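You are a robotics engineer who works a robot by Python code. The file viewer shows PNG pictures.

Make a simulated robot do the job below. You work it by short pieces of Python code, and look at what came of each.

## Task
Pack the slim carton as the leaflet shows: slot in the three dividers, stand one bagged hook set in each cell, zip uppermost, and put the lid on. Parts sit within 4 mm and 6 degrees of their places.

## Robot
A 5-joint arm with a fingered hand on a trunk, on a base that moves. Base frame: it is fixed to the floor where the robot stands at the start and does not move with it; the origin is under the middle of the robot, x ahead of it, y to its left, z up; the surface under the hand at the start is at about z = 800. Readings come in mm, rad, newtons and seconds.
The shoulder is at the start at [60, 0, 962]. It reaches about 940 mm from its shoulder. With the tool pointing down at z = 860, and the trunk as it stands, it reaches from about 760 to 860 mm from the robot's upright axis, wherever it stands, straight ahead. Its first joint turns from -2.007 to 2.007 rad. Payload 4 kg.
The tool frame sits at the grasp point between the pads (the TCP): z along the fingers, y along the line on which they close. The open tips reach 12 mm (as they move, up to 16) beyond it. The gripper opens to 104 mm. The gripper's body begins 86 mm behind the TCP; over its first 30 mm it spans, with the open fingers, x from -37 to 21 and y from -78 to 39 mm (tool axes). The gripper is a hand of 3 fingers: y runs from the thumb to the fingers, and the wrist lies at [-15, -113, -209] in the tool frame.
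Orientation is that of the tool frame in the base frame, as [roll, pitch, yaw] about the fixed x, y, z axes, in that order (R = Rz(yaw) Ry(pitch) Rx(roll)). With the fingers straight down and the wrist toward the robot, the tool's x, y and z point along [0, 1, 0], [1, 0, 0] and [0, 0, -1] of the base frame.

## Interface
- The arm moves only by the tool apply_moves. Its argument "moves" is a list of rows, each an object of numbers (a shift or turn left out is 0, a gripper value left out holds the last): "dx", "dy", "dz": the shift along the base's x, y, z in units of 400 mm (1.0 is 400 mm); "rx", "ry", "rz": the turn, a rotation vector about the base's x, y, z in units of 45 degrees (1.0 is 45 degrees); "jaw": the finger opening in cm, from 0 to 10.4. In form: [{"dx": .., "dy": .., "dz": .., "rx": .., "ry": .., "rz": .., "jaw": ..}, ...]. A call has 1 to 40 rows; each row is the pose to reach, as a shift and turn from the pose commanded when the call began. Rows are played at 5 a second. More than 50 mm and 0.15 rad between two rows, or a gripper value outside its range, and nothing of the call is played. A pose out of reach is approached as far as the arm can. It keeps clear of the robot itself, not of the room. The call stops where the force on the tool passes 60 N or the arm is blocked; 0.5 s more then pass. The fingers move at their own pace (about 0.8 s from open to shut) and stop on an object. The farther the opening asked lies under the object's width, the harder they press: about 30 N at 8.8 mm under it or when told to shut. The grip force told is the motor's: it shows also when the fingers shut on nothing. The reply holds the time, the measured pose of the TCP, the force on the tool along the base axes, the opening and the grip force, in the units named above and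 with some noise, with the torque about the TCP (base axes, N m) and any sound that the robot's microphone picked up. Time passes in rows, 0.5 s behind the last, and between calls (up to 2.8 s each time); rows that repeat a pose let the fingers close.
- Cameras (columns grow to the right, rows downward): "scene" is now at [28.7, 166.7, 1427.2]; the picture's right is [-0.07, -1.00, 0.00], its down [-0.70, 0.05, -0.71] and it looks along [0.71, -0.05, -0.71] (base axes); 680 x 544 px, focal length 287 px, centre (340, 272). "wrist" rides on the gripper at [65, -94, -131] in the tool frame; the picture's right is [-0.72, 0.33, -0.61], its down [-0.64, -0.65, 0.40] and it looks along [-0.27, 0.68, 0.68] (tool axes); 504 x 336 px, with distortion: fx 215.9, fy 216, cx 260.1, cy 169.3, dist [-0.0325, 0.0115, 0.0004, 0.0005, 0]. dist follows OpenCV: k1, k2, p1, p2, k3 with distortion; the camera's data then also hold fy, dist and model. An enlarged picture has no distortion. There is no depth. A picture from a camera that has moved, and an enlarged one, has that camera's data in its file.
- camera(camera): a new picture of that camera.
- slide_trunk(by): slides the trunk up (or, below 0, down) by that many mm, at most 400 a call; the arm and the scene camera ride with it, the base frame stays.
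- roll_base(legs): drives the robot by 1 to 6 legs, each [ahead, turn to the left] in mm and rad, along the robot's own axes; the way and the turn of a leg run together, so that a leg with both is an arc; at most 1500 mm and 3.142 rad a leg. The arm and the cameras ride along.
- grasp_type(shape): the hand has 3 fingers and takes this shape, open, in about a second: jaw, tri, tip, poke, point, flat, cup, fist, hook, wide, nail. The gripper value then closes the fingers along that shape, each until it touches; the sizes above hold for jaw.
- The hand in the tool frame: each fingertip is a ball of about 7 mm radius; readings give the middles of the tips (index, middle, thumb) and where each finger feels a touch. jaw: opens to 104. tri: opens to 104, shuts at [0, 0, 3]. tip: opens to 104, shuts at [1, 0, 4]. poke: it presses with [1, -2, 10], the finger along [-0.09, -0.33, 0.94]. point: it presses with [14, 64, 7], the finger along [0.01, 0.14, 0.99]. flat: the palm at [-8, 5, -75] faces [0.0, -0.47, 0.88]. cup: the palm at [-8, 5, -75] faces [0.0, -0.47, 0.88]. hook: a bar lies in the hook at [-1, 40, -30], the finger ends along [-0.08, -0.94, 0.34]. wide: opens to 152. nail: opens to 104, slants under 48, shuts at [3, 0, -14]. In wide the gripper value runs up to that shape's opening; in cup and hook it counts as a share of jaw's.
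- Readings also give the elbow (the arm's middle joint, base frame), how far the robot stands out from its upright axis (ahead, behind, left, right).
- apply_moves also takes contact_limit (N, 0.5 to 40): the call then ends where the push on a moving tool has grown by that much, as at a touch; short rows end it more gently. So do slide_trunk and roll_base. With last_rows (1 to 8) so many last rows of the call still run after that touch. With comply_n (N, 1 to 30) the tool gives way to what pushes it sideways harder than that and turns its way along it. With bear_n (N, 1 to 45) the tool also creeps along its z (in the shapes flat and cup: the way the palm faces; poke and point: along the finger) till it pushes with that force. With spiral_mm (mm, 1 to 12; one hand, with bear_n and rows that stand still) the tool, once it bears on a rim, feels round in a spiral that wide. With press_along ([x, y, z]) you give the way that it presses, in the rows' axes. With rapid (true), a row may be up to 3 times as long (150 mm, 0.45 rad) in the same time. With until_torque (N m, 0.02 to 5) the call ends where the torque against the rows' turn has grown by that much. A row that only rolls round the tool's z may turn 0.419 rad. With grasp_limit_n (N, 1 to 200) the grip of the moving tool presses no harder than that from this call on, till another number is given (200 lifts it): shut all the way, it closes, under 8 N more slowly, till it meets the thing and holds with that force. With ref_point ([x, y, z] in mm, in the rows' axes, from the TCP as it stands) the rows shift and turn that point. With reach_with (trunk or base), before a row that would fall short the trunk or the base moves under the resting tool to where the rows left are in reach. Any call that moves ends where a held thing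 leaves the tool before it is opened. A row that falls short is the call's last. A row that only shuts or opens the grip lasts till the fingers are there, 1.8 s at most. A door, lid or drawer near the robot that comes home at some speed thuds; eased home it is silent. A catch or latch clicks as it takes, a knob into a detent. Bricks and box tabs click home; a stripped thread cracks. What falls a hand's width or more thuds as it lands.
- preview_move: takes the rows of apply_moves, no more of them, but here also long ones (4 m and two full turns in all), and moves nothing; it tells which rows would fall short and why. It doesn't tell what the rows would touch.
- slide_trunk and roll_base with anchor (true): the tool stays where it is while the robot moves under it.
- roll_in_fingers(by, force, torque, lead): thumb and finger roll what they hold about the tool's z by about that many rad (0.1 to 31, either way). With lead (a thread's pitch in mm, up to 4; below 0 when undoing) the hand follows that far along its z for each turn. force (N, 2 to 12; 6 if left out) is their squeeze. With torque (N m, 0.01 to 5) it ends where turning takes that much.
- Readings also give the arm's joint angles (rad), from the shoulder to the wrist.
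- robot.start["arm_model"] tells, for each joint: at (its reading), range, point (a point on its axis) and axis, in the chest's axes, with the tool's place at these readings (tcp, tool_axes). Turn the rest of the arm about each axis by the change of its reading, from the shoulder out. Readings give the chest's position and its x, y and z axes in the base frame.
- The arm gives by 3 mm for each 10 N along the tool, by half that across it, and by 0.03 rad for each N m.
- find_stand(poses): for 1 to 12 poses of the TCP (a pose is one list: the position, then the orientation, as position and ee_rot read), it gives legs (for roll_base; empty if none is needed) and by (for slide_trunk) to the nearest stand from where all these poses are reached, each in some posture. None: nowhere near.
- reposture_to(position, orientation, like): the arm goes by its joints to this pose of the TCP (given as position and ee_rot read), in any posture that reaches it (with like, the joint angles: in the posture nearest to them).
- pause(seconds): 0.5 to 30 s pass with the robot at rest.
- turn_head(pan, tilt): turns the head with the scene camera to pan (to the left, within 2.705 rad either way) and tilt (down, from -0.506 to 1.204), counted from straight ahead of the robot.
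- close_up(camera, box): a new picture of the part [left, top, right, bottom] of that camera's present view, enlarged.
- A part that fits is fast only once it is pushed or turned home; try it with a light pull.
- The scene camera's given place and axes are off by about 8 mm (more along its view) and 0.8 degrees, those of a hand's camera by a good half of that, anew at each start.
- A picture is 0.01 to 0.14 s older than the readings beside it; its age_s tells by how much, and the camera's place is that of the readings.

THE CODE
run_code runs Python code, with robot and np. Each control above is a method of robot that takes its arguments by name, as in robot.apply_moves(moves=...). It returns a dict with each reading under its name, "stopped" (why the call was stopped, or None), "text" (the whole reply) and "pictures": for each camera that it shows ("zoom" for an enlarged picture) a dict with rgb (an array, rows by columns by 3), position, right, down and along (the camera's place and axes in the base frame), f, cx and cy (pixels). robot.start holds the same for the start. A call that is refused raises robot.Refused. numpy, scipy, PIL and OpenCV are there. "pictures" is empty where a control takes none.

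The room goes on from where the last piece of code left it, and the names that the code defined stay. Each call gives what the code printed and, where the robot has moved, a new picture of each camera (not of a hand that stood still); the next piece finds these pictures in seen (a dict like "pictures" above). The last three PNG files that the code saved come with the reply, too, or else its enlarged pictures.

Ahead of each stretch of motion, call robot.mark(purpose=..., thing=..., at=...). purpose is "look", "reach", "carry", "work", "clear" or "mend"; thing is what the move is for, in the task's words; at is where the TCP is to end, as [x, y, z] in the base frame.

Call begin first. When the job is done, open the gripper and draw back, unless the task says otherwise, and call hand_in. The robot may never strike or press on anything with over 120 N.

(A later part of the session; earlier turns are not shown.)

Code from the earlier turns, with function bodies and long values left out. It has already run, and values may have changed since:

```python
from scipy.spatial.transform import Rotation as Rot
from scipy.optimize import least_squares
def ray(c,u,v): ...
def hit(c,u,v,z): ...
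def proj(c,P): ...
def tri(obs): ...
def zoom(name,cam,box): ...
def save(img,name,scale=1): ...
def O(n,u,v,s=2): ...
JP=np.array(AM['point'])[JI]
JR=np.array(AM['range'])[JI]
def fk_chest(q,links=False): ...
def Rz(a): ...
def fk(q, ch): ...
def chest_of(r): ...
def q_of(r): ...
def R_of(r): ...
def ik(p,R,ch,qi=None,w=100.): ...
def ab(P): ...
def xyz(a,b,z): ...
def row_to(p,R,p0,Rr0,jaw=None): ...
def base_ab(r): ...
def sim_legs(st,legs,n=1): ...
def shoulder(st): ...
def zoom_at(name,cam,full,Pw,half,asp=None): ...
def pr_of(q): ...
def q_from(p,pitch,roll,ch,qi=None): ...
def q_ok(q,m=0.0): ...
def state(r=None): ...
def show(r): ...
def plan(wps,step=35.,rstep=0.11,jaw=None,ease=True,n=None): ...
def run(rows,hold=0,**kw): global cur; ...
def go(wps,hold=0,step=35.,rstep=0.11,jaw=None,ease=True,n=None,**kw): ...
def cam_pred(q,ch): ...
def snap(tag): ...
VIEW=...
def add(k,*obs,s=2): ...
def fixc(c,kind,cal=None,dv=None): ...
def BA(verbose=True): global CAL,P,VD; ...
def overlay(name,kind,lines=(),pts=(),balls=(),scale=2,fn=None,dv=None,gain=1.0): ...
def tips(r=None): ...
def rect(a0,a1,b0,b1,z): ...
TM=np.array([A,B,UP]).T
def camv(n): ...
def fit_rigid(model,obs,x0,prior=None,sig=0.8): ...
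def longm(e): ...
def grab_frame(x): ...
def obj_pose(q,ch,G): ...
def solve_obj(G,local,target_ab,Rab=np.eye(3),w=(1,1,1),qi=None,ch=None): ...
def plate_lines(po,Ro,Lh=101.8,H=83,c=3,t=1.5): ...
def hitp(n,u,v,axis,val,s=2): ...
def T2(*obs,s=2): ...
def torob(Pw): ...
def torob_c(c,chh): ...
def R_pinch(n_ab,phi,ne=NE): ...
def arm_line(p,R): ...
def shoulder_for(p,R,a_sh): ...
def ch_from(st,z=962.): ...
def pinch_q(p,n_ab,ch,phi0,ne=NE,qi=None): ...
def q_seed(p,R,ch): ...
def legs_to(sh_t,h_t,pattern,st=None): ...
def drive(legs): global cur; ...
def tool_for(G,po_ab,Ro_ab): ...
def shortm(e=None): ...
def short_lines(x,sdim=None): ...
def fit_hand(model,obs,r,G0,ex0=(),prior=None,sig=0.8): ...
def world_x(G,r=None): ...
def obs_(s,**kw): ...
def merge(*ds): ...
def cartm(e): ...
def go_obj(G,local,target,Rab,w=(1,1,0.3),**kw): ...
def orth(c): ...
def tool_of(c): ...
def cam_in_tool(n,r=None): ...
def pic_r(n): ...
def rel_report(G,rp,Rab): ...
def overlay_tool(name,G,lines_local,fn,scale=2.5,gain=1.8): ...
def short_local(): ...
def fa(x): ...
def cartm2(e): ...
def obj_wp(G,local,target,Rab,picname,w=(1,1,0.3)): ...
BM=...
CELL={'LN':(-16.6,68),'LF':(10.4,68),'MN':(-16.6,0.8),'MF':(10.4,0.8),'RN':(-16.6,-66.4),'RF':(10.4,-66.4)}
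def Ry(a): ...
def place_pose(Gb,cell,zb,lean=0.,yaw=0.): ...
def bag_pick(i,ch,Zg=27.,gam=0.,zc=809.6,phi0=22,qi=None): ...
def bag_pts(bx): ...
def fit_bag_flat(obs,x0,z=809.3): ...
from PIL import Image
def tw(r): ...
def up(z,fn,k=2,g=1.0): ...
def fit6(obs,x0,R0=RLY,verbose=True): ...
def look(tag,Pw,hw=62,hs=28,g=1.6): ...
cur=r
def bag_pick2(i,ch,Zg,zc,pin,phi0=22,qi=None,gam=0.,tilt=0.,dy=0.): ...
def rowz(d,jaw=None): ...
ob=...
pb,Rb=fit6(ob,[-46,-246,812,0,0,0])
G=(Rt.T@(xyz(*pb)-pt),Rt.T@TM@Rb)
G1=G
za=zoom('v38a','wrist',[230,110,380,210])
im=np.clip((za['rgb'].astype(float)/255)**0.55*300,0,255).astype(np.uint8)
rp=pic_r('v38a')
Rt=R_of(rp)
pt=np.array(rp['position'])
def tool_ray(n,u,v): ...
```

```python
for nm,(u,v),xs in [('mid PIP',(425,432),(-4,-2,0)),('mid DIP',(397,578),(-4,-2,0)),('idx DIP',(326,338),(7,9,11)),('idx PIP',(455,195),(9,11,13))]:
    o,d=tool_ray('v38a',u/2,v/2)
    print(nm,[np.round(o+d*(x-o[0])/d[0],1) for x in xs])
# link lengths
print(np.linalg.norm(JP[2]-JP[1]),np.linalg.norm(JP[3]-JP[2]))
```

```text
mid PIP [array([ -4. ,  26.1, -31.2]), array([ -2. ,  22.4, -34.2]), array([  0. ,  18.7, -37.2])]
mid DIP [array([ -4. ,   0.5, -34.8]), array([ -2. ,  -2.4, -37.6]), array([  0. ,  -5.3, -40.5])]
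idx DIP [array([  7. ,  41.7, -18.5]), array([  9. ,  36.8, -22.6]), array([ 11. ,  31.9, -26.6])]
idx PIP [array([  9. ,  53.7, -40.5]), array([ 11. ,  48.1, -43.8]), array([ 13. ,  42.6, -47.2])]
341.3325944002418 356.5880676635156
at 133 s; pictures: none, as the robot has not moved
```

```python
HS=[(0,31,-9,8),(0,40,-21,9.5),(2,50,-43,9.5),(0,-32,-10,9),(0,-42,-16,10),(0,-52,-22,12),(0,-48,-40,12),(0,-45,-58,15),(-10,22,-32,8.5),(-10,10,-35,8.5),(-10,-2,-37,8.5),(-9,-4,-50,7),(-10,35,-48,9),(-10,45,-62,10)]
HS+=[(x,y,z,6) for x in(-22,18) for y in np.linspace(-45,45,5) for z in (-70,-85)]+[(x,y,z,4) for x in(-33,17) for y in np.linspace(-74,35,5) for z in (-90,-115)]
HS+=[(-15,-113.5+0.602*t,-209+0.799*t,45) for t in (0,40,80)]
HS=np.array(HS,float)
def box_d(P,lo,hi):
    d=np.maximum(np.maximum(np.array(lo)-P,P-np.array(hi)),0); out=np.linalg.norm(d,axis=1)
    ins=np.min(np.minimum(P-np.array(lo),np.array(hi)-P),axis=1); return np.where(out>0,out,-ins)
OBST={'carton':([-31.7,-105,800],[25,106.4,896.5]),'holder':([-45,-131,800],[39,131,828]),'table':([-92,-1400,750],[490,740,800.5])}
def clear(p,R):
    Pw=np.array([ab(p+R@h[:3]) for h in HS]); o={}
    for k,(lo,hi) in OBST.items():
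        d=box_d(Pw,lo,hi)-HS[:,3]; o[k]=(round(float(d.min()),1),int(d.argmin()))
    return o
TIPB=np.array([3.8,0,-40.5])   # bottom seam of the bag
def place_sol(G,cell,depth,lam,ch,qi=None,da=0.,w=(1,0.5,1)):
    # bag leans by lam (zip toward +a); its thick part is centred in the cell at the rim
    Ro=Ry(np.radians(lam)); 
    zl=-40.5+depth
    tgt=np.r_[CELL[cell][0]+da,CELL[cell][1],896.0]; loc=np.array([0,0,zl])
    p,R=tool_for(G,tgt-Ro@loc,Ro)
    if qi is None: qi=ik(p,R,ch,qi=np.array([-1.0,0.6,2.3,-1.5,1.5]))[0]
    wp,e,q=solve_obj(G,loc,tgt,Ro,w=w,qi=qi,ch=ch)
    return wp,e,q
def ch_sh(sh,hd,z=962.):
    h=np.radians(hd); return ch_from((sh[0]-60*np.cos(h),sh[1]-60*np.sin(h),h),z)
for cell in ['LF','MF','RF']:
  for lam in (0,8):
    Ro=Ry(np.radians(lam)); p,R=tool_for(G1,np.r_[CELL[cell],896.]-Ro@np.array([0,0,-40.5+28]),Ro)
    for a_sh in (-400,-440):
      sh=shoulder_for(p,R,a_sh)
      for cz in (962,880):
        ch_=ch_sh(sh,-102,cz); wp,e,q=place_sol(G1,cell,28,lam,ch_)
        print(cell,lam,sh.round(0),cz,'q',q.round(2),'e',e.round(1),'tcp',ab(wp[0]).round(0),clear(*fk(q,ch_)))
```

```text
LF 0 [-400.  344.] 962 q [-1.13  0.68  2.47 -1.83  1.78] e [ 0. -0. -0.] tcp [ 16.  68. 926.] {'carton': (-4.3, 12), 'holder': (36.3, 42), 'table': (26.9, 56)}
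LF 0 [-400.  344.] 880 q [-1.13  0.37  2.54 -1.58  1.78] e [ 0. -0. -0.] tcp [ 16.  68. 926.] {'carton': (-4.3, 12), 'holder': (36.3, 42), 'table': (26.9, 56)}
LF 0 [-440.  375.] 962 q [-1.13  0.71  2.32 -1.71  1.78] e [ 0. -0. -0.] tcp [ 16.  68. 926.] {'carton': (-4.3, 12), 'holder': (36.3, 42), 'table': (26.9, 56)}
LF 0 [-440.  375.] 880 q [-1.13  0.44  2.38 -1.49  1.78] e [ 0. -0. -0.] tcp [ 16.  68. 926.] {'carton': (-4.3, 12), 'holder': (36.3, 42), 'table': (26.9, 56)}
LF 8 [-400.  335.] 962 q [-1.15  0.57  2.53 -1.67  1.7 ] e [ 0. -0. -0.] tcp [ 20.  68. 925.] {'carton': (-0.5, 13), 'holder': (46.8, 42), 'table': (45.0, 56)}
LF 8 [-400.  335.] 880 q [-1.15  0.25  2.58 -1.39  1.7 ] e [ 0. -0. -0.] tcp [ 20.  68. 925.] {'carton': (-0.5, 13), 'holder': (46.8, 42), 'table': (45.0, 56)}
LF 8 [-440.  365.] 962 q [-1.15  0.61  2.38 -1.55  1.7 ] e [ 0. -0. -0.] tcp [ 20.  68. 925.] {'carton': (-0.5, 13), 'holder': (46.8, 42), 'table': (45.0, 56)}
LF 8 [-440.  365.] 880 q [-1.15  0.33  2.42 -1.32  1.7 ] e [ 0. -0. -0.] tcp [ 20.  68. 925.] {'carton': (-0.5, 13), 'holder': (46.8, 42), 'table': (45.0, 56)}
MF 0 [-400.  277.] 962 q [-1.13  0.68  2.47 -1.83  1.78] e [ 0. -0. -0.] tcp [ 16.   1. 926.] {'carton': (-4.3, 12), 'holder': (36.3, 42), 'table': (26.9, 56)}
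MF 0 [-400.  277.] 880 q [-1.13  0.37  2.54 -1.58  1.78] e [ 0. -0. -0.] tcp [ 16.   1. 926.] {'carton': (-4.3, 12), 'holder': (36.3, 42), 'table': (26.9, 56)}
MF 0 [-440.  308.] 962 q [-1.13  0.71  2.32 -1.71  1.78] e [ 0. -0. -0.] tcp [ 16.   1. 926.] {'carton': (-4.3, 12), 'holder': (36.3, 42), 'table': (26.9, 56)}
MF 0 [-440.  308.] 880 q [-1.13  0.44  2.38 -1.49  1.78] e [ 0. -0. -0.] tcp [ 16.   1. 926.] {'carton': (-4.3, 12), 'holder': (36.3, 42), 'table': (26.9, 56)}
MF 8 [-400.  268.] 962 q [-1.15  0.57  2.53 -1.67  1.7 ] e [ 0. -0. -0.] tcp [ 20.   1. 925.] {'carton': (-0.5, 13), 'holder': (46.8, 42), 'table': (45.0, 56)}
MF 8 [-400.  268.] 880 q [-1.15  0.25  2.58 -1.39  1.7 ] e [ 0. -0. -0.] tcp [ 20.   1. 925.] {'carton': (-0.5, 13), 'holder': (46.8, 42), 'table': (45.0, 56)}
MF 8 [-440.  297.] 962 q [-1.15  0.61  2.38 -1.55  1.7 ] e [ 0. -0. -0.] tcp [ 20.   1. 925.] {'carton': (-0.5, 13), 'holder': (46.8, 42), 'table': (45.0, 56)}
MF 8 [-440.  297.] 880 q [-1.15  0.33  2.42 -1.32  1.7 ] e [ 0. -0. -0.] tcp [ 20.   1. 925.] {'carton': (-0.5, 13), 'holder': (46.8, 42), 'table': (45.0, 56)}
RF 0 [-400.  210.] 962 q [-1.13  0.68  2.47 -1.83  1.78] e [ 0. -0. -0.] tcp [ 16. -66. 926.] {'carton': (-4.3, 12), 'holder': (36.3, 42), 'table': (26.9, 56)}
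RF 0 [-400.  210.] 880 q [-1.13  0.37  2.54 -1.58  1.78] e [ 0. -0. -0.] tcp [ 16. -66. 926.] {'carton': (-4.3, 12), 'holder': (36.3, 42), 'table': (26.9, 56)}
RF 0 [-440.  240.] 962 q [-1.13  0.71  2.32 -1.71  1.78] e [ 0. -0. -0.] tcp [ 16. -66. 926.] {'carton': (-4.3, 12), 'holder': (36.3, 42), 'table': (26.9, 56)}
RF 0 [-440.  240.] 880 q [-1.13  0.44  2.38 -1.49  1.78] e [ 0. -0. -0.] tcp [ 16. -66. 926.] {'carton': (-4.3, 12), 'holder': (36.3, 42), 'table': (26.9, 56)}
RF 8 [-400.  201.] 962 q [-1.15  0.57  2.53 -1.67  1.7 ] e [ 0. -0. -0.] tcp [ 20. -66. 925.] {'carton': (0.6, 12), 'holder': (46.8, 42), 'table': (45.0, 56)}
RF 8 [-400.  201.] 880 q [-1.15  0.25  2.58 -1.39  1.7 ] e [ 0. -0. -0.] tcp [ 20. -66. 925.] {'carton': (0.6, 12), 'holder': (46.8, 42), 'table': (45.0, 56)}
RF 8 [-440.  230.] 962 q [-1.15  0.61  2.38 -1.55  1.7 ] e [ 0. -0. -0.] tcp [ 20. -66. 925.] {'carton': (0.6, 12), 'holder': (46.8, 42), 'table': (45.0, 56)}
RF 8 [-440.  230.] 880 q [-1.15  0.33  2.42 -1.32  1.7 ] e [ 0. -0. -0.] tcp [ 20. -66. 925.] {'carton': (0.6, 12), 'holder': (46.8, 42), 'table': (45.0, 56)}
at 133 s; pictures: none, as the robot has not moved
```

```python
BAGP=np.array([(3.8,y,z) for y in(-29,29) for z in(-40.5,40.5)]+[(x,y,z) for x in(-9.3,9.3) for y in(-20,20) for z in(-31,31)])
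OBST.update({'rack':([127,-129,800],[206,129,825])})
def clear_all(qs,ch,G=None,extra=None):
    best={}
    obs=dict(OBST); obs.update(extra or {})
    for i,q in enumerate(qs):
        p,R=fk(q,ch); Pw=np.array([ab(p+R@h[:3]) for h in HS])
        Pb=None if G is None else np.array([ab(p+R@(G[0]+G[1]@v)) for v in BAGP])
        for k,(lo,hi) in obs.items():
            d=box_d(Pw,lo,hi)-HS[:,3]
            if d.min()<best.get(k,(1e9,))[0]: best[k]=(round(float(d.min()),1),i,int(d.argmin()))
            if Pb is not None:
                d=box_d(Pb,lo,hi)
                if d.min()<best.get('bag-'+k,(1e9,))[0]: best['bag-'+k]=(round(float(d.min()),1),i)
    return best
ch,q,p,R=state(); st=base_ab(cur); print(st[:2],np.degrees(st[2]),shoulder(st))
st2=sim_legs(st,[[66.,0.]])[-1]; ch2=ch_from(st2,962.2); print(shoulder(st2))
wp,e,qh=place_sol(G1,'LF',-16,4,ch2); print(qh,e,ab(wp[0]))
ph,Rh=fk(qh,ch); print(ab(ph))
p0r=pr_of(q); p1r=pr_of(qh)
def mix(t): return tuple(np.array(p0r)*(1-t)+np.array(p1r)*t)
wps=[(p+[0,0,22],*mix(0.0)),(xyz(-25,-225,900),*mix(0.18)),(xyz(-5,-120,975),*mix(0.55)),(xyz(20,30,985),*mix(0.9)),(ph,*p1r)]
rows,qs=plan(wps,step=30,rstep=0.10); print(len(rows)); print(clear_all(qs,ch,G1))
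pv=robot.preview_move(moves=rows); print(pv['text'][:600])
for qq in qs[::2]: print(ab(fk(qq,ch)[0]).round(0),qq.round(2))
```

```text
(np.float64(-372.78928992706784), np.float64(463.1652354351226)) -102.05883121657715 [-385.324  404.489]
[-399.113  339.946]
[-1.142  0.458  2.537 -1.614  1.738] [-0.004  0.012  0.057] [ 20.948  68.123 969.828]
[ 34.737 132.667 969.828]
22
{'carton': (17.7, 21, 42), 'bag-carton': (15.7, 21), 'holder': (53.6, 0, 5), 'bag-holder': (83.7, 21), 'table': (24.1, 0, 3), 'bag-table': (17.9, 0), 'rack': (165.8, 21, 0), 'bag-rack': (130.7, 21)}
every row is in reach
fingertips at the last pose, as now bent (base frame): [[520.0, 98.0, 967.0], [472.0, 123.0, 947.0], [504.0, 159.0, 969.0]]
[ -29. -246.  824.] [-0.67  0.84  1.26  0.32  0.55]
[ -28. -242.  857.] [-0.67  0.77  1.31  0.31  0.59]
[ -26. -229.  892.] [-0.68  0.65  1.47  0.14  0.73]
[ -22. -208.  924.] [-0.69  0.54  1.64 -0.04  0.86]
[ -15. -171.  955.] [-0.73  0.43  1.83 -0.25  1.02]
[  -6. -124.  974.] [-0.77  0.35  2.02 -0.51  1.19]
[  4. -70. 981.] [-0.84  0.32  2.2  -0.83  1.37]
[ 13. -12. 984.] [-0.91  0.34  2.34 -1.12  1.53]
[ 21.  39. 985.] [-0.99  0.37  2.42 -1.32  1.63]
[ 28.  81. 980.] [-1.05  0.4   2.48 -1.46  1.69]
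[ 32. 116. 973.] [-1.11  0.44  2.52 -1.57  1.73]
at 133 s; pictures: scene, wrist
```

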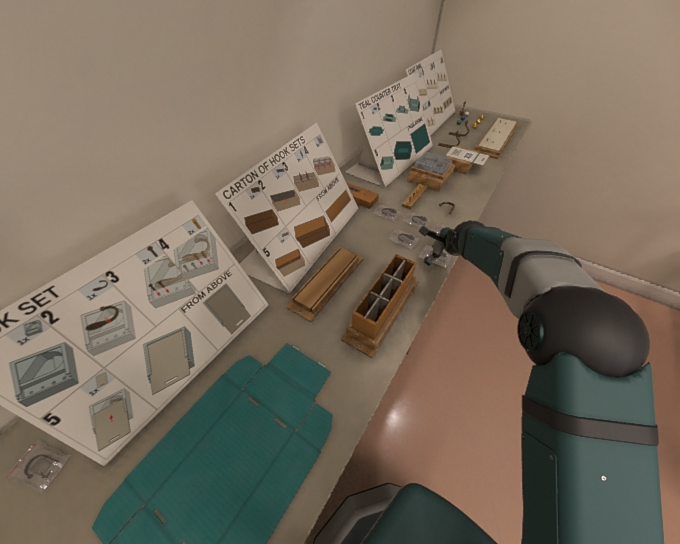

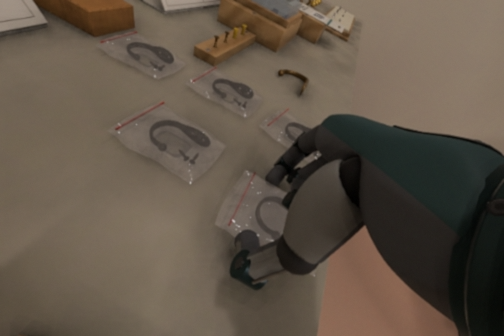

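```python
robot.mark(purpose='carry',thing='bagged hook set',at=list(map(float,ph)))
r=run(rows[:3]); print(cur['fingertips'],cur.get('touch'))
look('39',xyz(-40,-244,860),hw=70,hs=32)
```

```text
t 133.7 stop None abz [ -27.  -243.5  857.1] F [ 0.3  0.5 -0.8] T [-0.01, 0.03, 0.01] open 54.2 grip 10.1 q [-0.672  0.768  1.302  0.307  0.592] cz 962.2
    touch: [[-0.2, 26.5, -4.8], -, [-0.1, -27.7, -1.8]]
[[1.3, 30.3, -10.4], [-9.6, -3.4, -58.2], [0.4, -31.7, -9.9]] [[-0.2, 26.5, -4.8], None, [-0.1, -27.7, -1.8]]
at 134 s; pictures: scene, wrist, c.png, b.png
```

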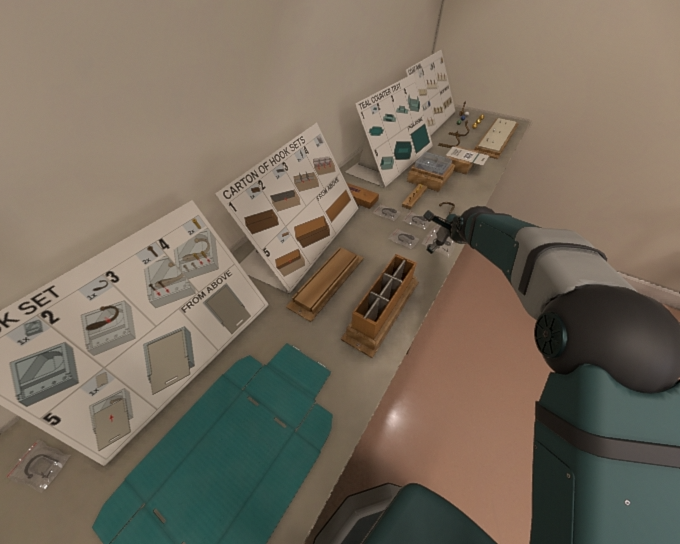

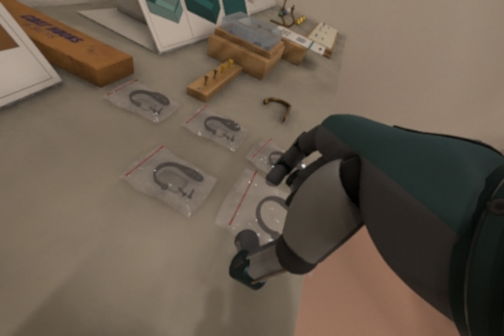

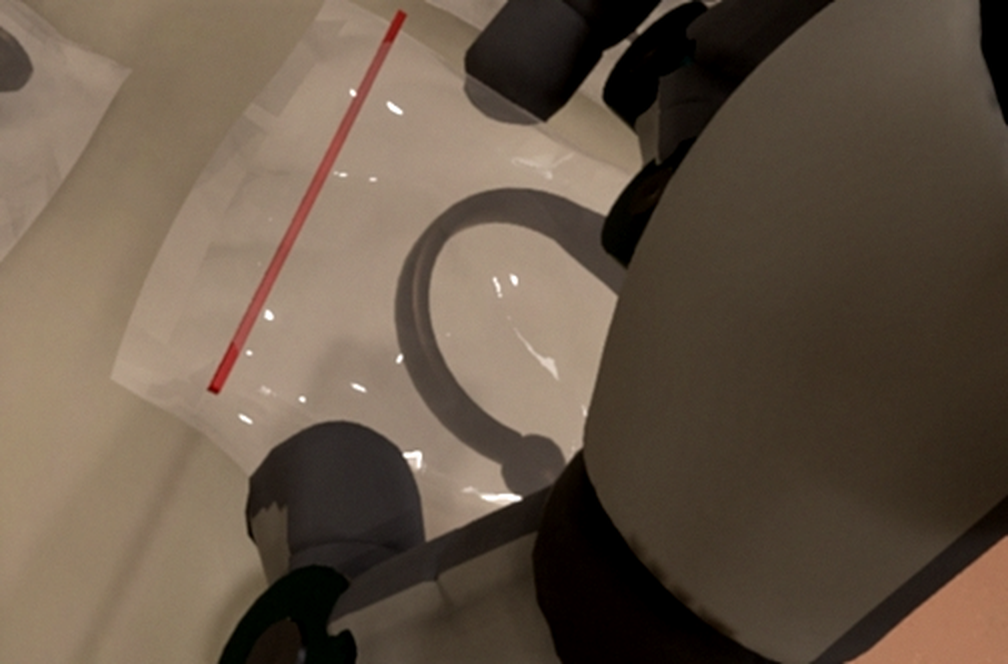

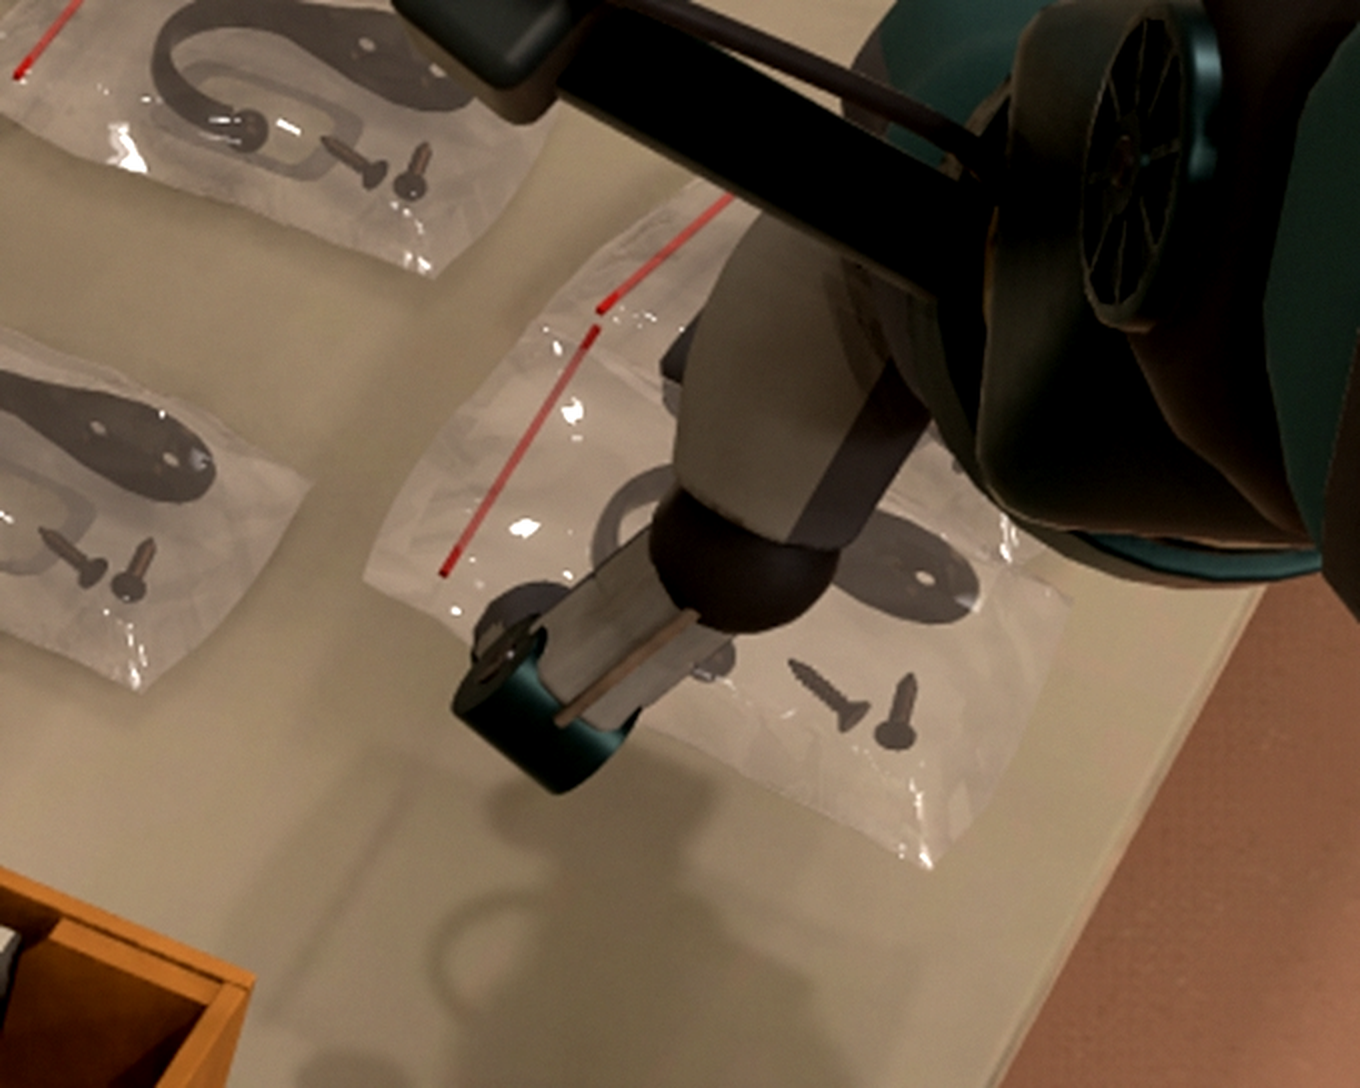

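```python
robot.mark(purpose='carry',thing='bagged hook set',at=list(map(float,fk(qh,ch2)[0])))
r=go(wps[1:],step=32,rstep=0.11); print(cur['fingertips'],cur.get('touch'))
if r['stopped'] is None and r['finger_force']>5:
    r=drive([[66.,0.]])
look('40',xyz(10,68,925),hw=110,hs=50)
```

```text
t 137.7 stop None abz [ 34.1 130.9 968. ] F [ 1.  -0.   0.2] T [0.0, 0.04, 0.02] open 53.5 grip 10.3 q [-1.143  0.459  2.539 -1.613  1.74 ] cz 962.2
    touch: [[0.7, 27.9, -5.6], -, [0.9, -28.1, -3.0]]
[[1.3, 30.3, -10.4], [-9.6, -3.4, -58.2], [0.9, -32.2, -11.3]] [[0.7, 27.9, -5.6], None, [0.9, -28.1, -3.0]]
base [-387.4  397.8] -102.1 shoulder [-399.9  339.1]
t 138.9 stop None abz [ 21.4  67.8 968. ] F [ 0.2  0.3 -0.7] T [-0.03, 0.01, -0.03] open 53.5 grip 10.6 q [-1.145  0.459  2.538 -1.613  1.738] cz 961.9
    touch: [[0.5, 27.5, -5.4], -, [0.5, -28.9, -3.2]]
at 139 s; pictures: scene, wrist, c.png, b.png
```

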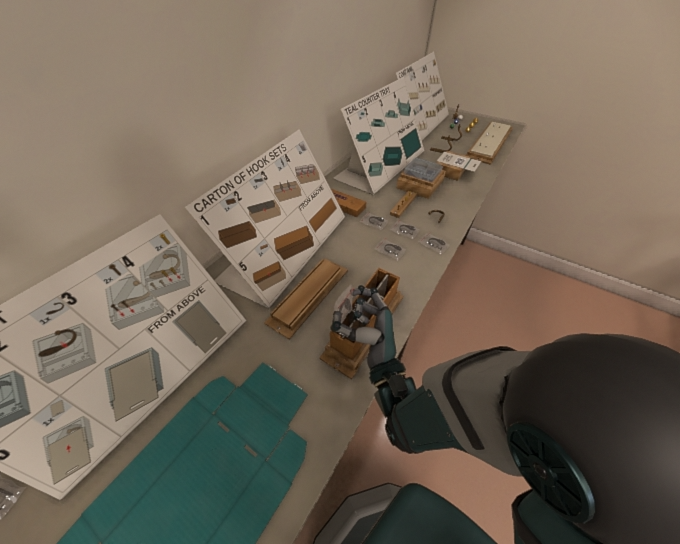

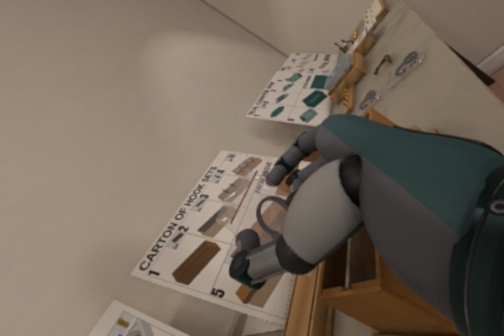

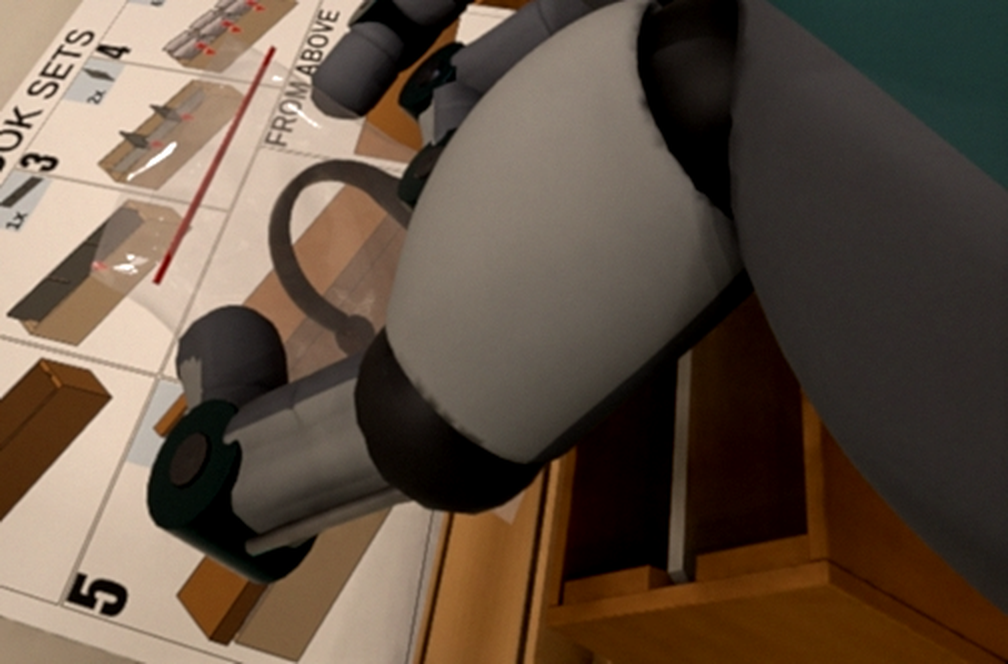

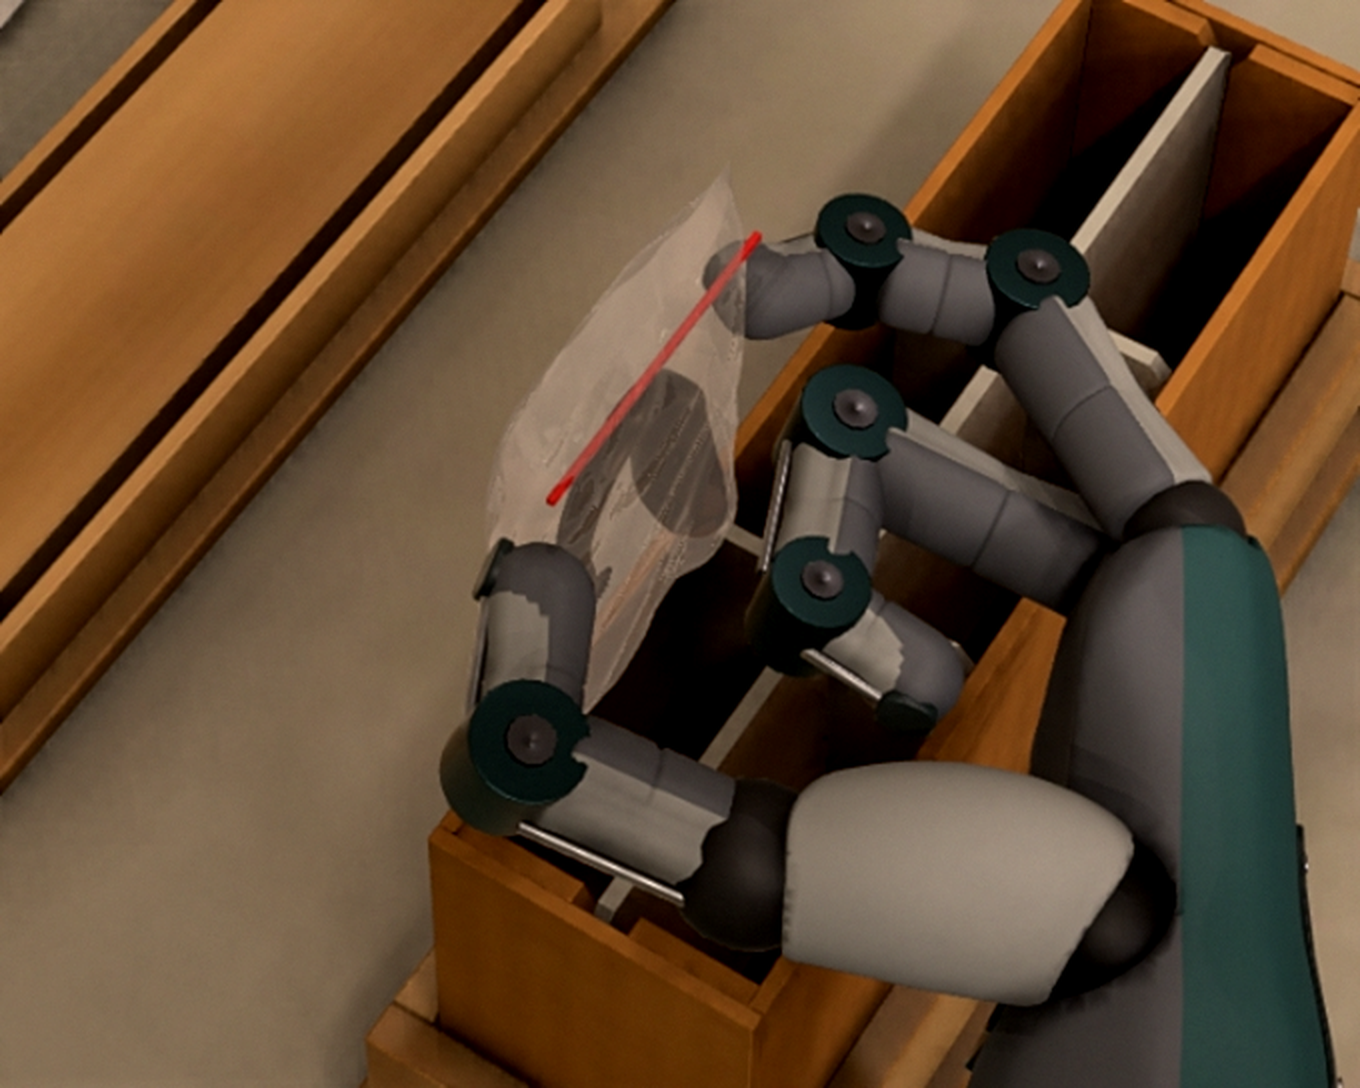

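```python
CC=np.array([-3.3,0.8,896.5])
CP={k:CC+np.array(v) for k,v in cartm((-1.5,0,1.5)).items()}
def fit_vs_carton(ob,oc,x0,R0=np.eye(3),Gprior=None,sigG=(1.5,2.0)):
    cams={n:camv(n) for o in (ob,oc) for k in o for n,_,_ in o[k]}
    def pose(x): return x[:3],Rot.from_rotvec(x[3:6]).as_matrix()@R0
    off=lambda x,n: x[6:9] if VIEW[n][-1]=='w' else x[9:12]
    wn=[n for n in cams if VIEW[n][-1]=='w'][0]; rp=pic_r(wn); Rt=R_of(rp); pt=np.array(rp['position'])
    def res(x):
        p_,R_=pose(x)
        o=[proj(cams[n],xyz(*(p_+R_@BM[k]+off(x,n))))[0]-[u,v] for k in ob for n,u,v in ob[k]]
        o+=[proj(cams[n],xyz(*(CP[k]+off(x,n))))[0]-[u,v] for k in oc for n,u,v in oc[k]]
        o=[np.concatenate(o),x[6:12]/1.8]
        if Gprior is not None:
            o.append((p_+x[6:9]-ab(pt+Rt@Gprior[0]))/sigG[0]); o.append(np.degrees(Rot.from_matrix(R_@(TM.T@Rt@Gprior[1]).T).as_rotvec())/sigG[1])
        return np.concatenate(o)
    s_=least_squares(res,np.r_[x0,np.zeros(6)]); x=s_.x; p_,R_=pose(x)
    print('pos',x[:3].round(1),'rot deg',np.degrees(x[3:6]).round(1),'offw',x[6:9].round(1),'offs',x[9:].round(1),'\nres',res(x).round(1))
    print('bottom seam centre',(p_+R_@TIPB).round(1),'shoulder centre',(p_+R_@[0,0,-28]).round(1))
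    return p_,R_,x
ob=obs_(2,zL=[('v40a',158,282),('v40h',553,501)],zR=[('v40a',273,49),('v40h',757,236)],bl=[('v40a',512,522)],tr=[('v40h',728,165)])
oc=obs_(2,fL=[('v40a',549,606),('v40h',431,835)],nL=[('v40a',829,562),('v40h',757,1018)])
pb,Rb,x=fit_vs_carton(ob,oc,[10,68,950,0,0,0],Gprior=G1)
# finger joints in the tool frame, from the head camera
ch,q,p,R=state()
for nm,(u,v),x_ in [('idxDIP',(866,228),8),('idxPIP',(1039,264),10),('midPIP',(855,408),-2),('midDIP',(821,578),-2),('thIP',(532,740),10),('thMCP',(765,865),0),('idxMCP',(1185,525),5),('thenar',(960,880),0)]:
    o,d=ray(camv('v40h'),u/2,v/2); o=R.T@(o-p-TM@x[9:12]); d=R.T@d; print(nm,(o+d*(x_-o[0])/d[0]).round(1))
```

```text
pos [ 13.3  69.9 951. ] rot deg [ 1.3 -0.5  0.7] offw [ 0.8 -2.9 -1.7] offs [ 0.9 -0.2 -0.5] 
res [-0.9 -1.2 -1.2  1.5  1.3 -0.6  0.6 -0.1  0.4 -0.  -0.8 -0.8  0.4  1.3  1.2 -2.1 -0.9  0.5  0.4  1.4  0.5 -1.6 -1.   0.5 -0.1 -0.3  0.2 -0.3 -0.3  0.6 -2.4
  0.2]
bottom seam centre [ 17.5  70.9 910.5] shoulder centre [ 13.6  70.6 923. ]
idxDIP [  8.   42.8 -18.4]
idxPIP [ 10.   53.  -41.9]
midPIP [ -2.   22.5 -31.5]
midDIP [ -2.   -4.  -41.1]
thIP [ 10.  -55.5 -22.5]
thMCP [  0.  -46.2 -56.2]
idxMCP [  5.   32.4 -79.2]
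thenar [  0.  -31.6 -78.6]
at 139 s; pictures: none, as the robot has not moved
```

```python
def G_from(pb,Rb,x,name):
    rp=pic_r(name); Rt=R_of(rp); pt=np.array(rp['position'])
    return (Rt.T@(xyz(*(pb+x[6:9]))-pt),Rt.T@TM@Rb)
def rel_move(pb,Rb,loc,tgt,Rab,w=(1,0.5,1)):
    """object measured at (pb,Rb) in carton coordinates at the present pose -> waypoint"""
    ch,q,p,R=state(); Gc=(R.T@(xyz(*pb)-p),R.T@TM@Rb)
    wp,e,qn=solve_obj(Gc,loc,np.array(tgt),Rab,w=w); print('shift',(ab(wp[0])-ab(p)).round(1),'q',qn.round(2),'err',e.round(1),clear(*fk(qn,ch))); return wp,Gc
HS[:14]=[(0,31,-10,8),(0,43,-18.5,8.5),(2,53,-42,8.5),(0,-32,-10,9.5),(0,-44,-16,9.5),(0,-55,-22.5,12),(0,-50,-40,10),(0,-32,-80,19),(-10,22.5,-31.5,9),(-10,10,-36,8.5),(-10,-4,-41,9),(-9,-4,-56,7),(-10,25,-50,8),(-10,28,-68,9)]
wp,Gc=rel_move(pb,Rb,[0,0,-31],[10.8,68.3,896.5+9.5+2.5],Ry(np.radians(3)))
robot.mark(purpose='carry',thing='bagged hook set',at=list(map(float,wp[0])))
r=go([wp],n=2)
w,s=snap('v41'); VIEW['v41w']='41w'; VIEW['v41s']='41s'
za=zoom_at('v41a','wrist',w,xyz(5,95,897),55); up(za,'/tmp/c.png',2,1.6); VIEW['v41a']='41w'
zh=zoom_at('v41h','scene',s,xyz(5,68,925),42); up(zh,'/tmp/b.png',2,1.6); VIEW['v41h']='41s'
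zb=zoom_at('v41b','wrist',w,xyz(8,68,960),62); up(zb,'/tmp/a.png',2,1.6); VIEW['v41b']='41w'
```

```text
shift [  0.1  -1.4 -12. ] q [-1.14  0.47  2.54 -1.59  1.68] err [ 0.  -0.  -0.1] {'carton': (21.8, 22), 'holder': (69.2, 56), 'table': (72.2, 56), 'rack': (164.6, 3)}
t 139.6 stop None abz [ 19.6  66.8 957.1] F [-0.4 -0.1 -0.6] T [0.04, -0.02, -0.04] open 53.5 grip 9.6 q [-1.14   0.466  2.543 -1.592  1.686] cz 961.9
    touch: [[-0.7, 27.3, -6.5], -, [1.0, -28.0, -3.1]]
at 140 s; pictures: scene, wrist, c.png, b.png, a.png
```

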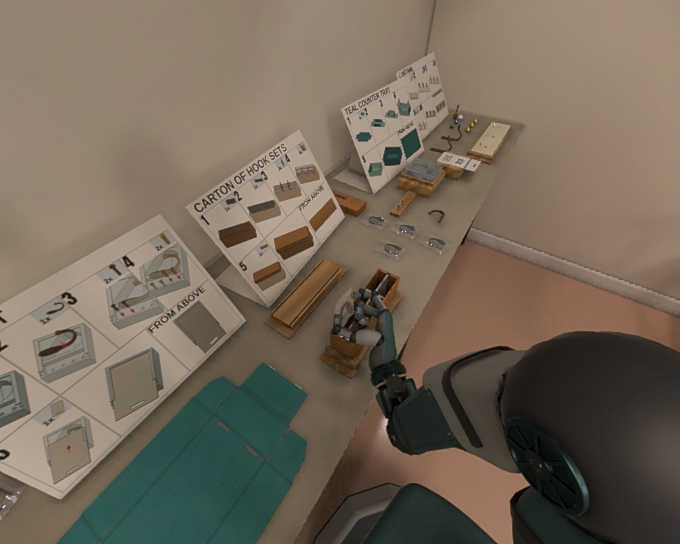

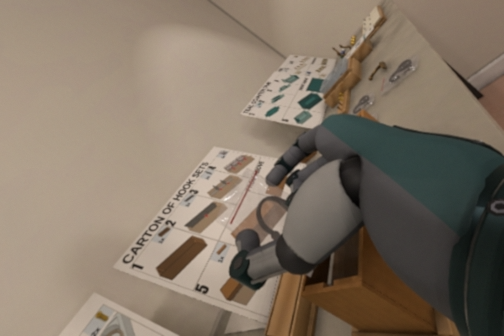

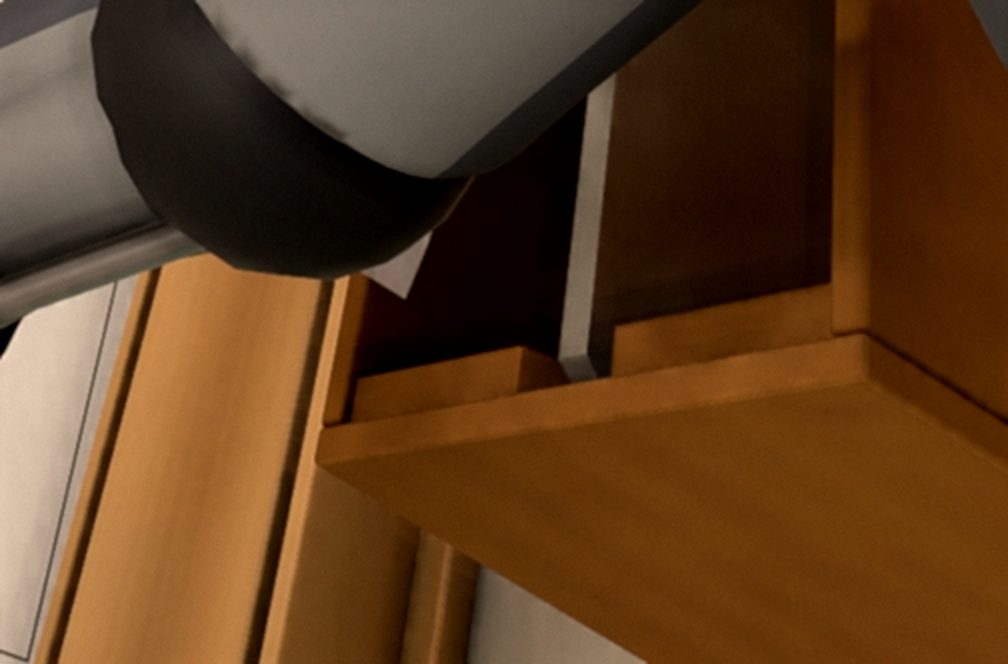

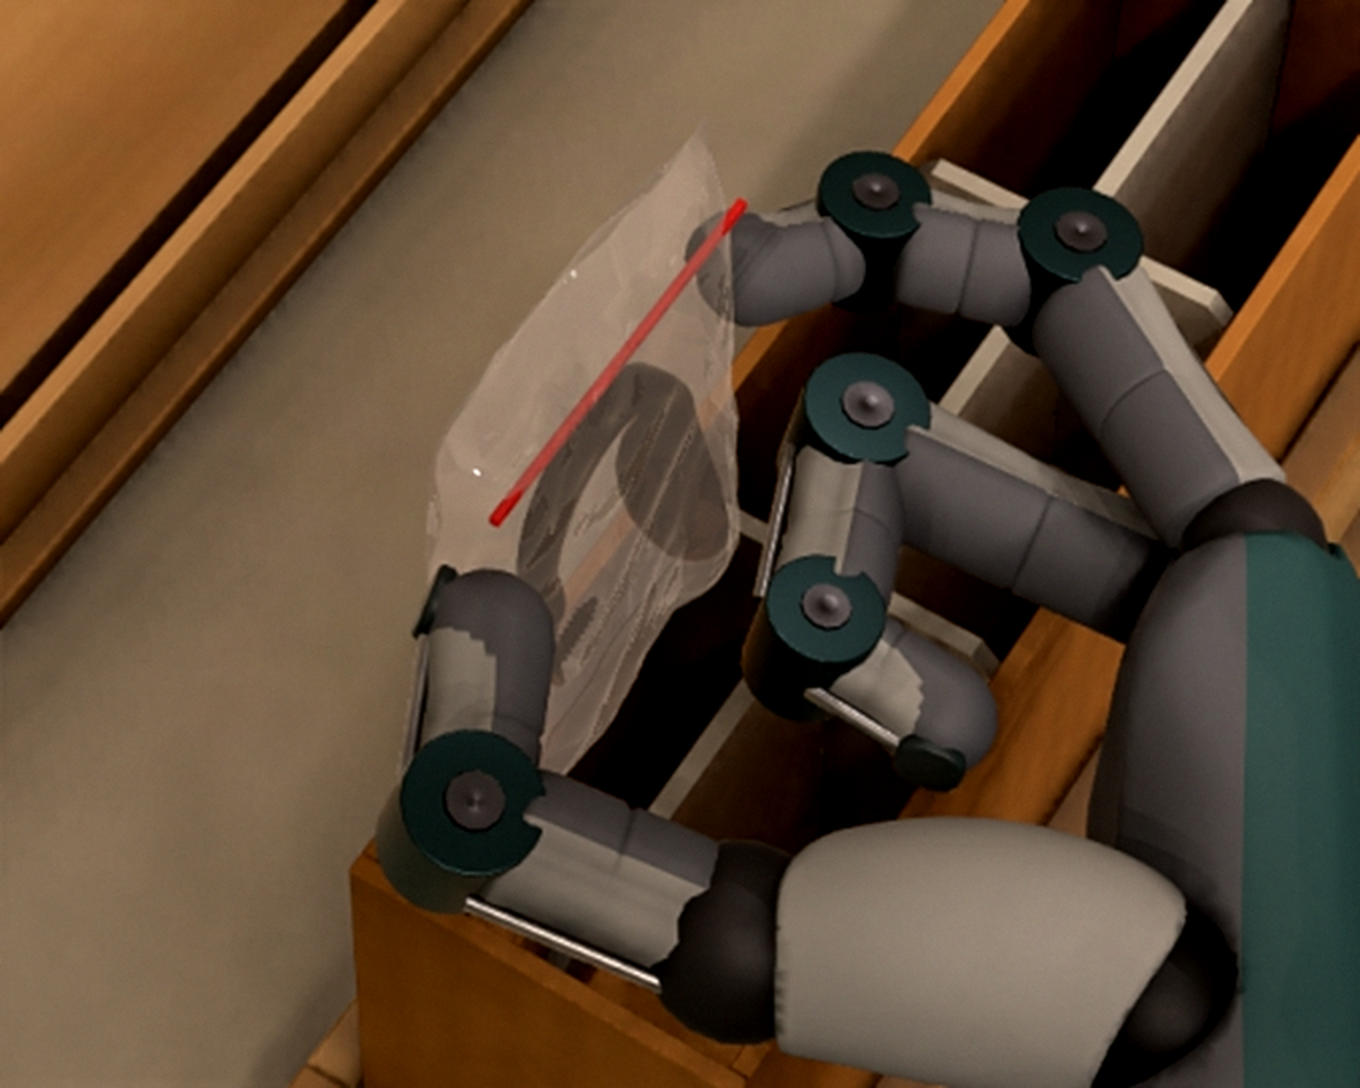

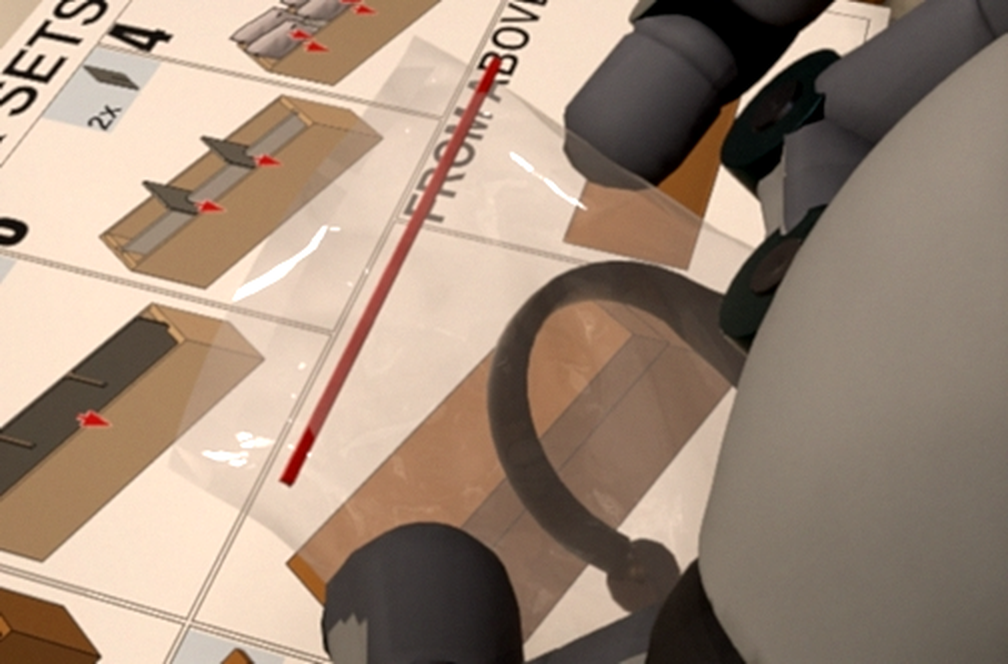

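```python
ob=obs_(2,zL=[('v41b',287,483),('v41h',495,521)],zR=[('v41b',495,59),('v41h',742,203)],bl=[('v41a',406,298)],tr=[('v41h',702,122),('v41b',414,37)],tl=[('v41b',170,466)],ball=[('v41b',641,573)])
oc=obs_(2,fL=[('v41a',317,461),('v41h',351,875)],nL=[('v41a',867,380)])
pb,Rb,x=fit_vs_carton(ob,oc,[10,68,940,0,0,0],Gprior=G1)
for nm,uv in [('fL',(317,461)),('nL',(867,380)),('wall in far',(323,428)),('wall in near',(864,333)),('block far',(357,378)),('block mid',(519,346)),('block near',(829,283)),('blk2',(615,325))]:
    print(nm,(hitp('v41a',*uv,2,896.5+x[8])-x[6:9]).round(1))
print('bl',(pb+Rb@BM['bl']).round(1),'br',(pb+Rb@BM['br']).round(1))
G1b=G_from(pb,Rb,x,'v41b'); print(G1b)
```

```text
pos [ 12.9  66.  938.7] rot deg [-0.2  2.6 -0.3] offw [-1.3  0.1 -0.4] offs [ 0.5  1.4 -1. ] 
res [-1.4 -1.3 -0.5  1.2  1.1  0.5  0.3  0.3 -0.  -1.5  0.1 -1.   0.   0.7 -0.3  0.1  0.7  1.7 -0.3  0.4  0.1 -0.8  0.3 -0.1 -0.7  0.1 -0.2  0.3  0.8 -0.5  0.1
 -0.  -0.1  0.4 -2.5  0.2]
bottom seam centre [ 14.9  65.8 898.1] shoulder centre [ 11.7  65.8 910.8]
fL [ 25.  106.3 896.5]
nL [-31.6 106.4 896.5]
wall in far [ 25.  103.7 896.5]
wall in near [-31.3 103.5 896.5]
block far [ 21.5 100.  896.5]
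block mid [  1.4 100.  896.5]
block near [-28.5  99.9 896.5]
blk2 [ -8.9  99.9 896.5]
bl [ 14.8  94.7 897.8] br [ 15.9  37.5 898.4]
(array([-15.442,   0.29 , -10.697]), array([[-0.233, -0.008,  0.973],
       [ 0.018, -1.   , -0.003],
       [ 0.972,  0.017,  0.233]]))
at 140 s; pictures: none, as the robot has not moved
```

```python
wpa,Gc=rel_move(pb,Rb,[0,0,-40.5+2],[10.3,67.8,896.5],Ry(np.radians(5)))
wp,Gc=rel_move(pb,Rb,[0,0,-40.5+23],[10.8,67.8,896.5],Ry(np.radians(6)))
robot.mark(purpose='carry',thing='bagged hook set',at=list(map(float,wp[0])))
r=go([wpa,wp],n=5,contact_limit=2.5); print(cur['fingertips'])
look('42',xyz(5,68,915),hw=100,hs=45)
```

```text
shift [ 1.5  1.8 -4.2] q [-1.14  0.45  2.55 -1.54  1.66] err [ 0.  -0.  -0.2] {'carton': (20.7, 22), 'holder': (71.3, 56), 'table': (74.3, 56), 'rack': (161.8, 3)}
shift [  0.8   1.7 -25.3] q [-1.14  0.51  2.54 -1.59  1.65] err [ 0.  -0.1 -0.3] {'carton': (7.9, 22), 'holder': (57.6, 42), 'table': (56.6, 56), 'rack': (147.5, 3)}
t 141.4 stop None abz [ 21.5  69.8 931.3] F [-0.1  0.   0.2] T [-0.02, 0.0, 0.03] open 53.5 grip 9.7 q [-1.143  0.51   2.543 -1.58   1.649] cz 961.9
    touch: [[0.0, 26.5, -6.2], -, [1.2, -27.2, -3.8]]
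[[1.3, 30.3, -10.4], [-9.6, -3.4, -58.2], [0.9, -32.2, -11.3]]
at 141 s; pictures: scene, wrist, c.png, b.png
```

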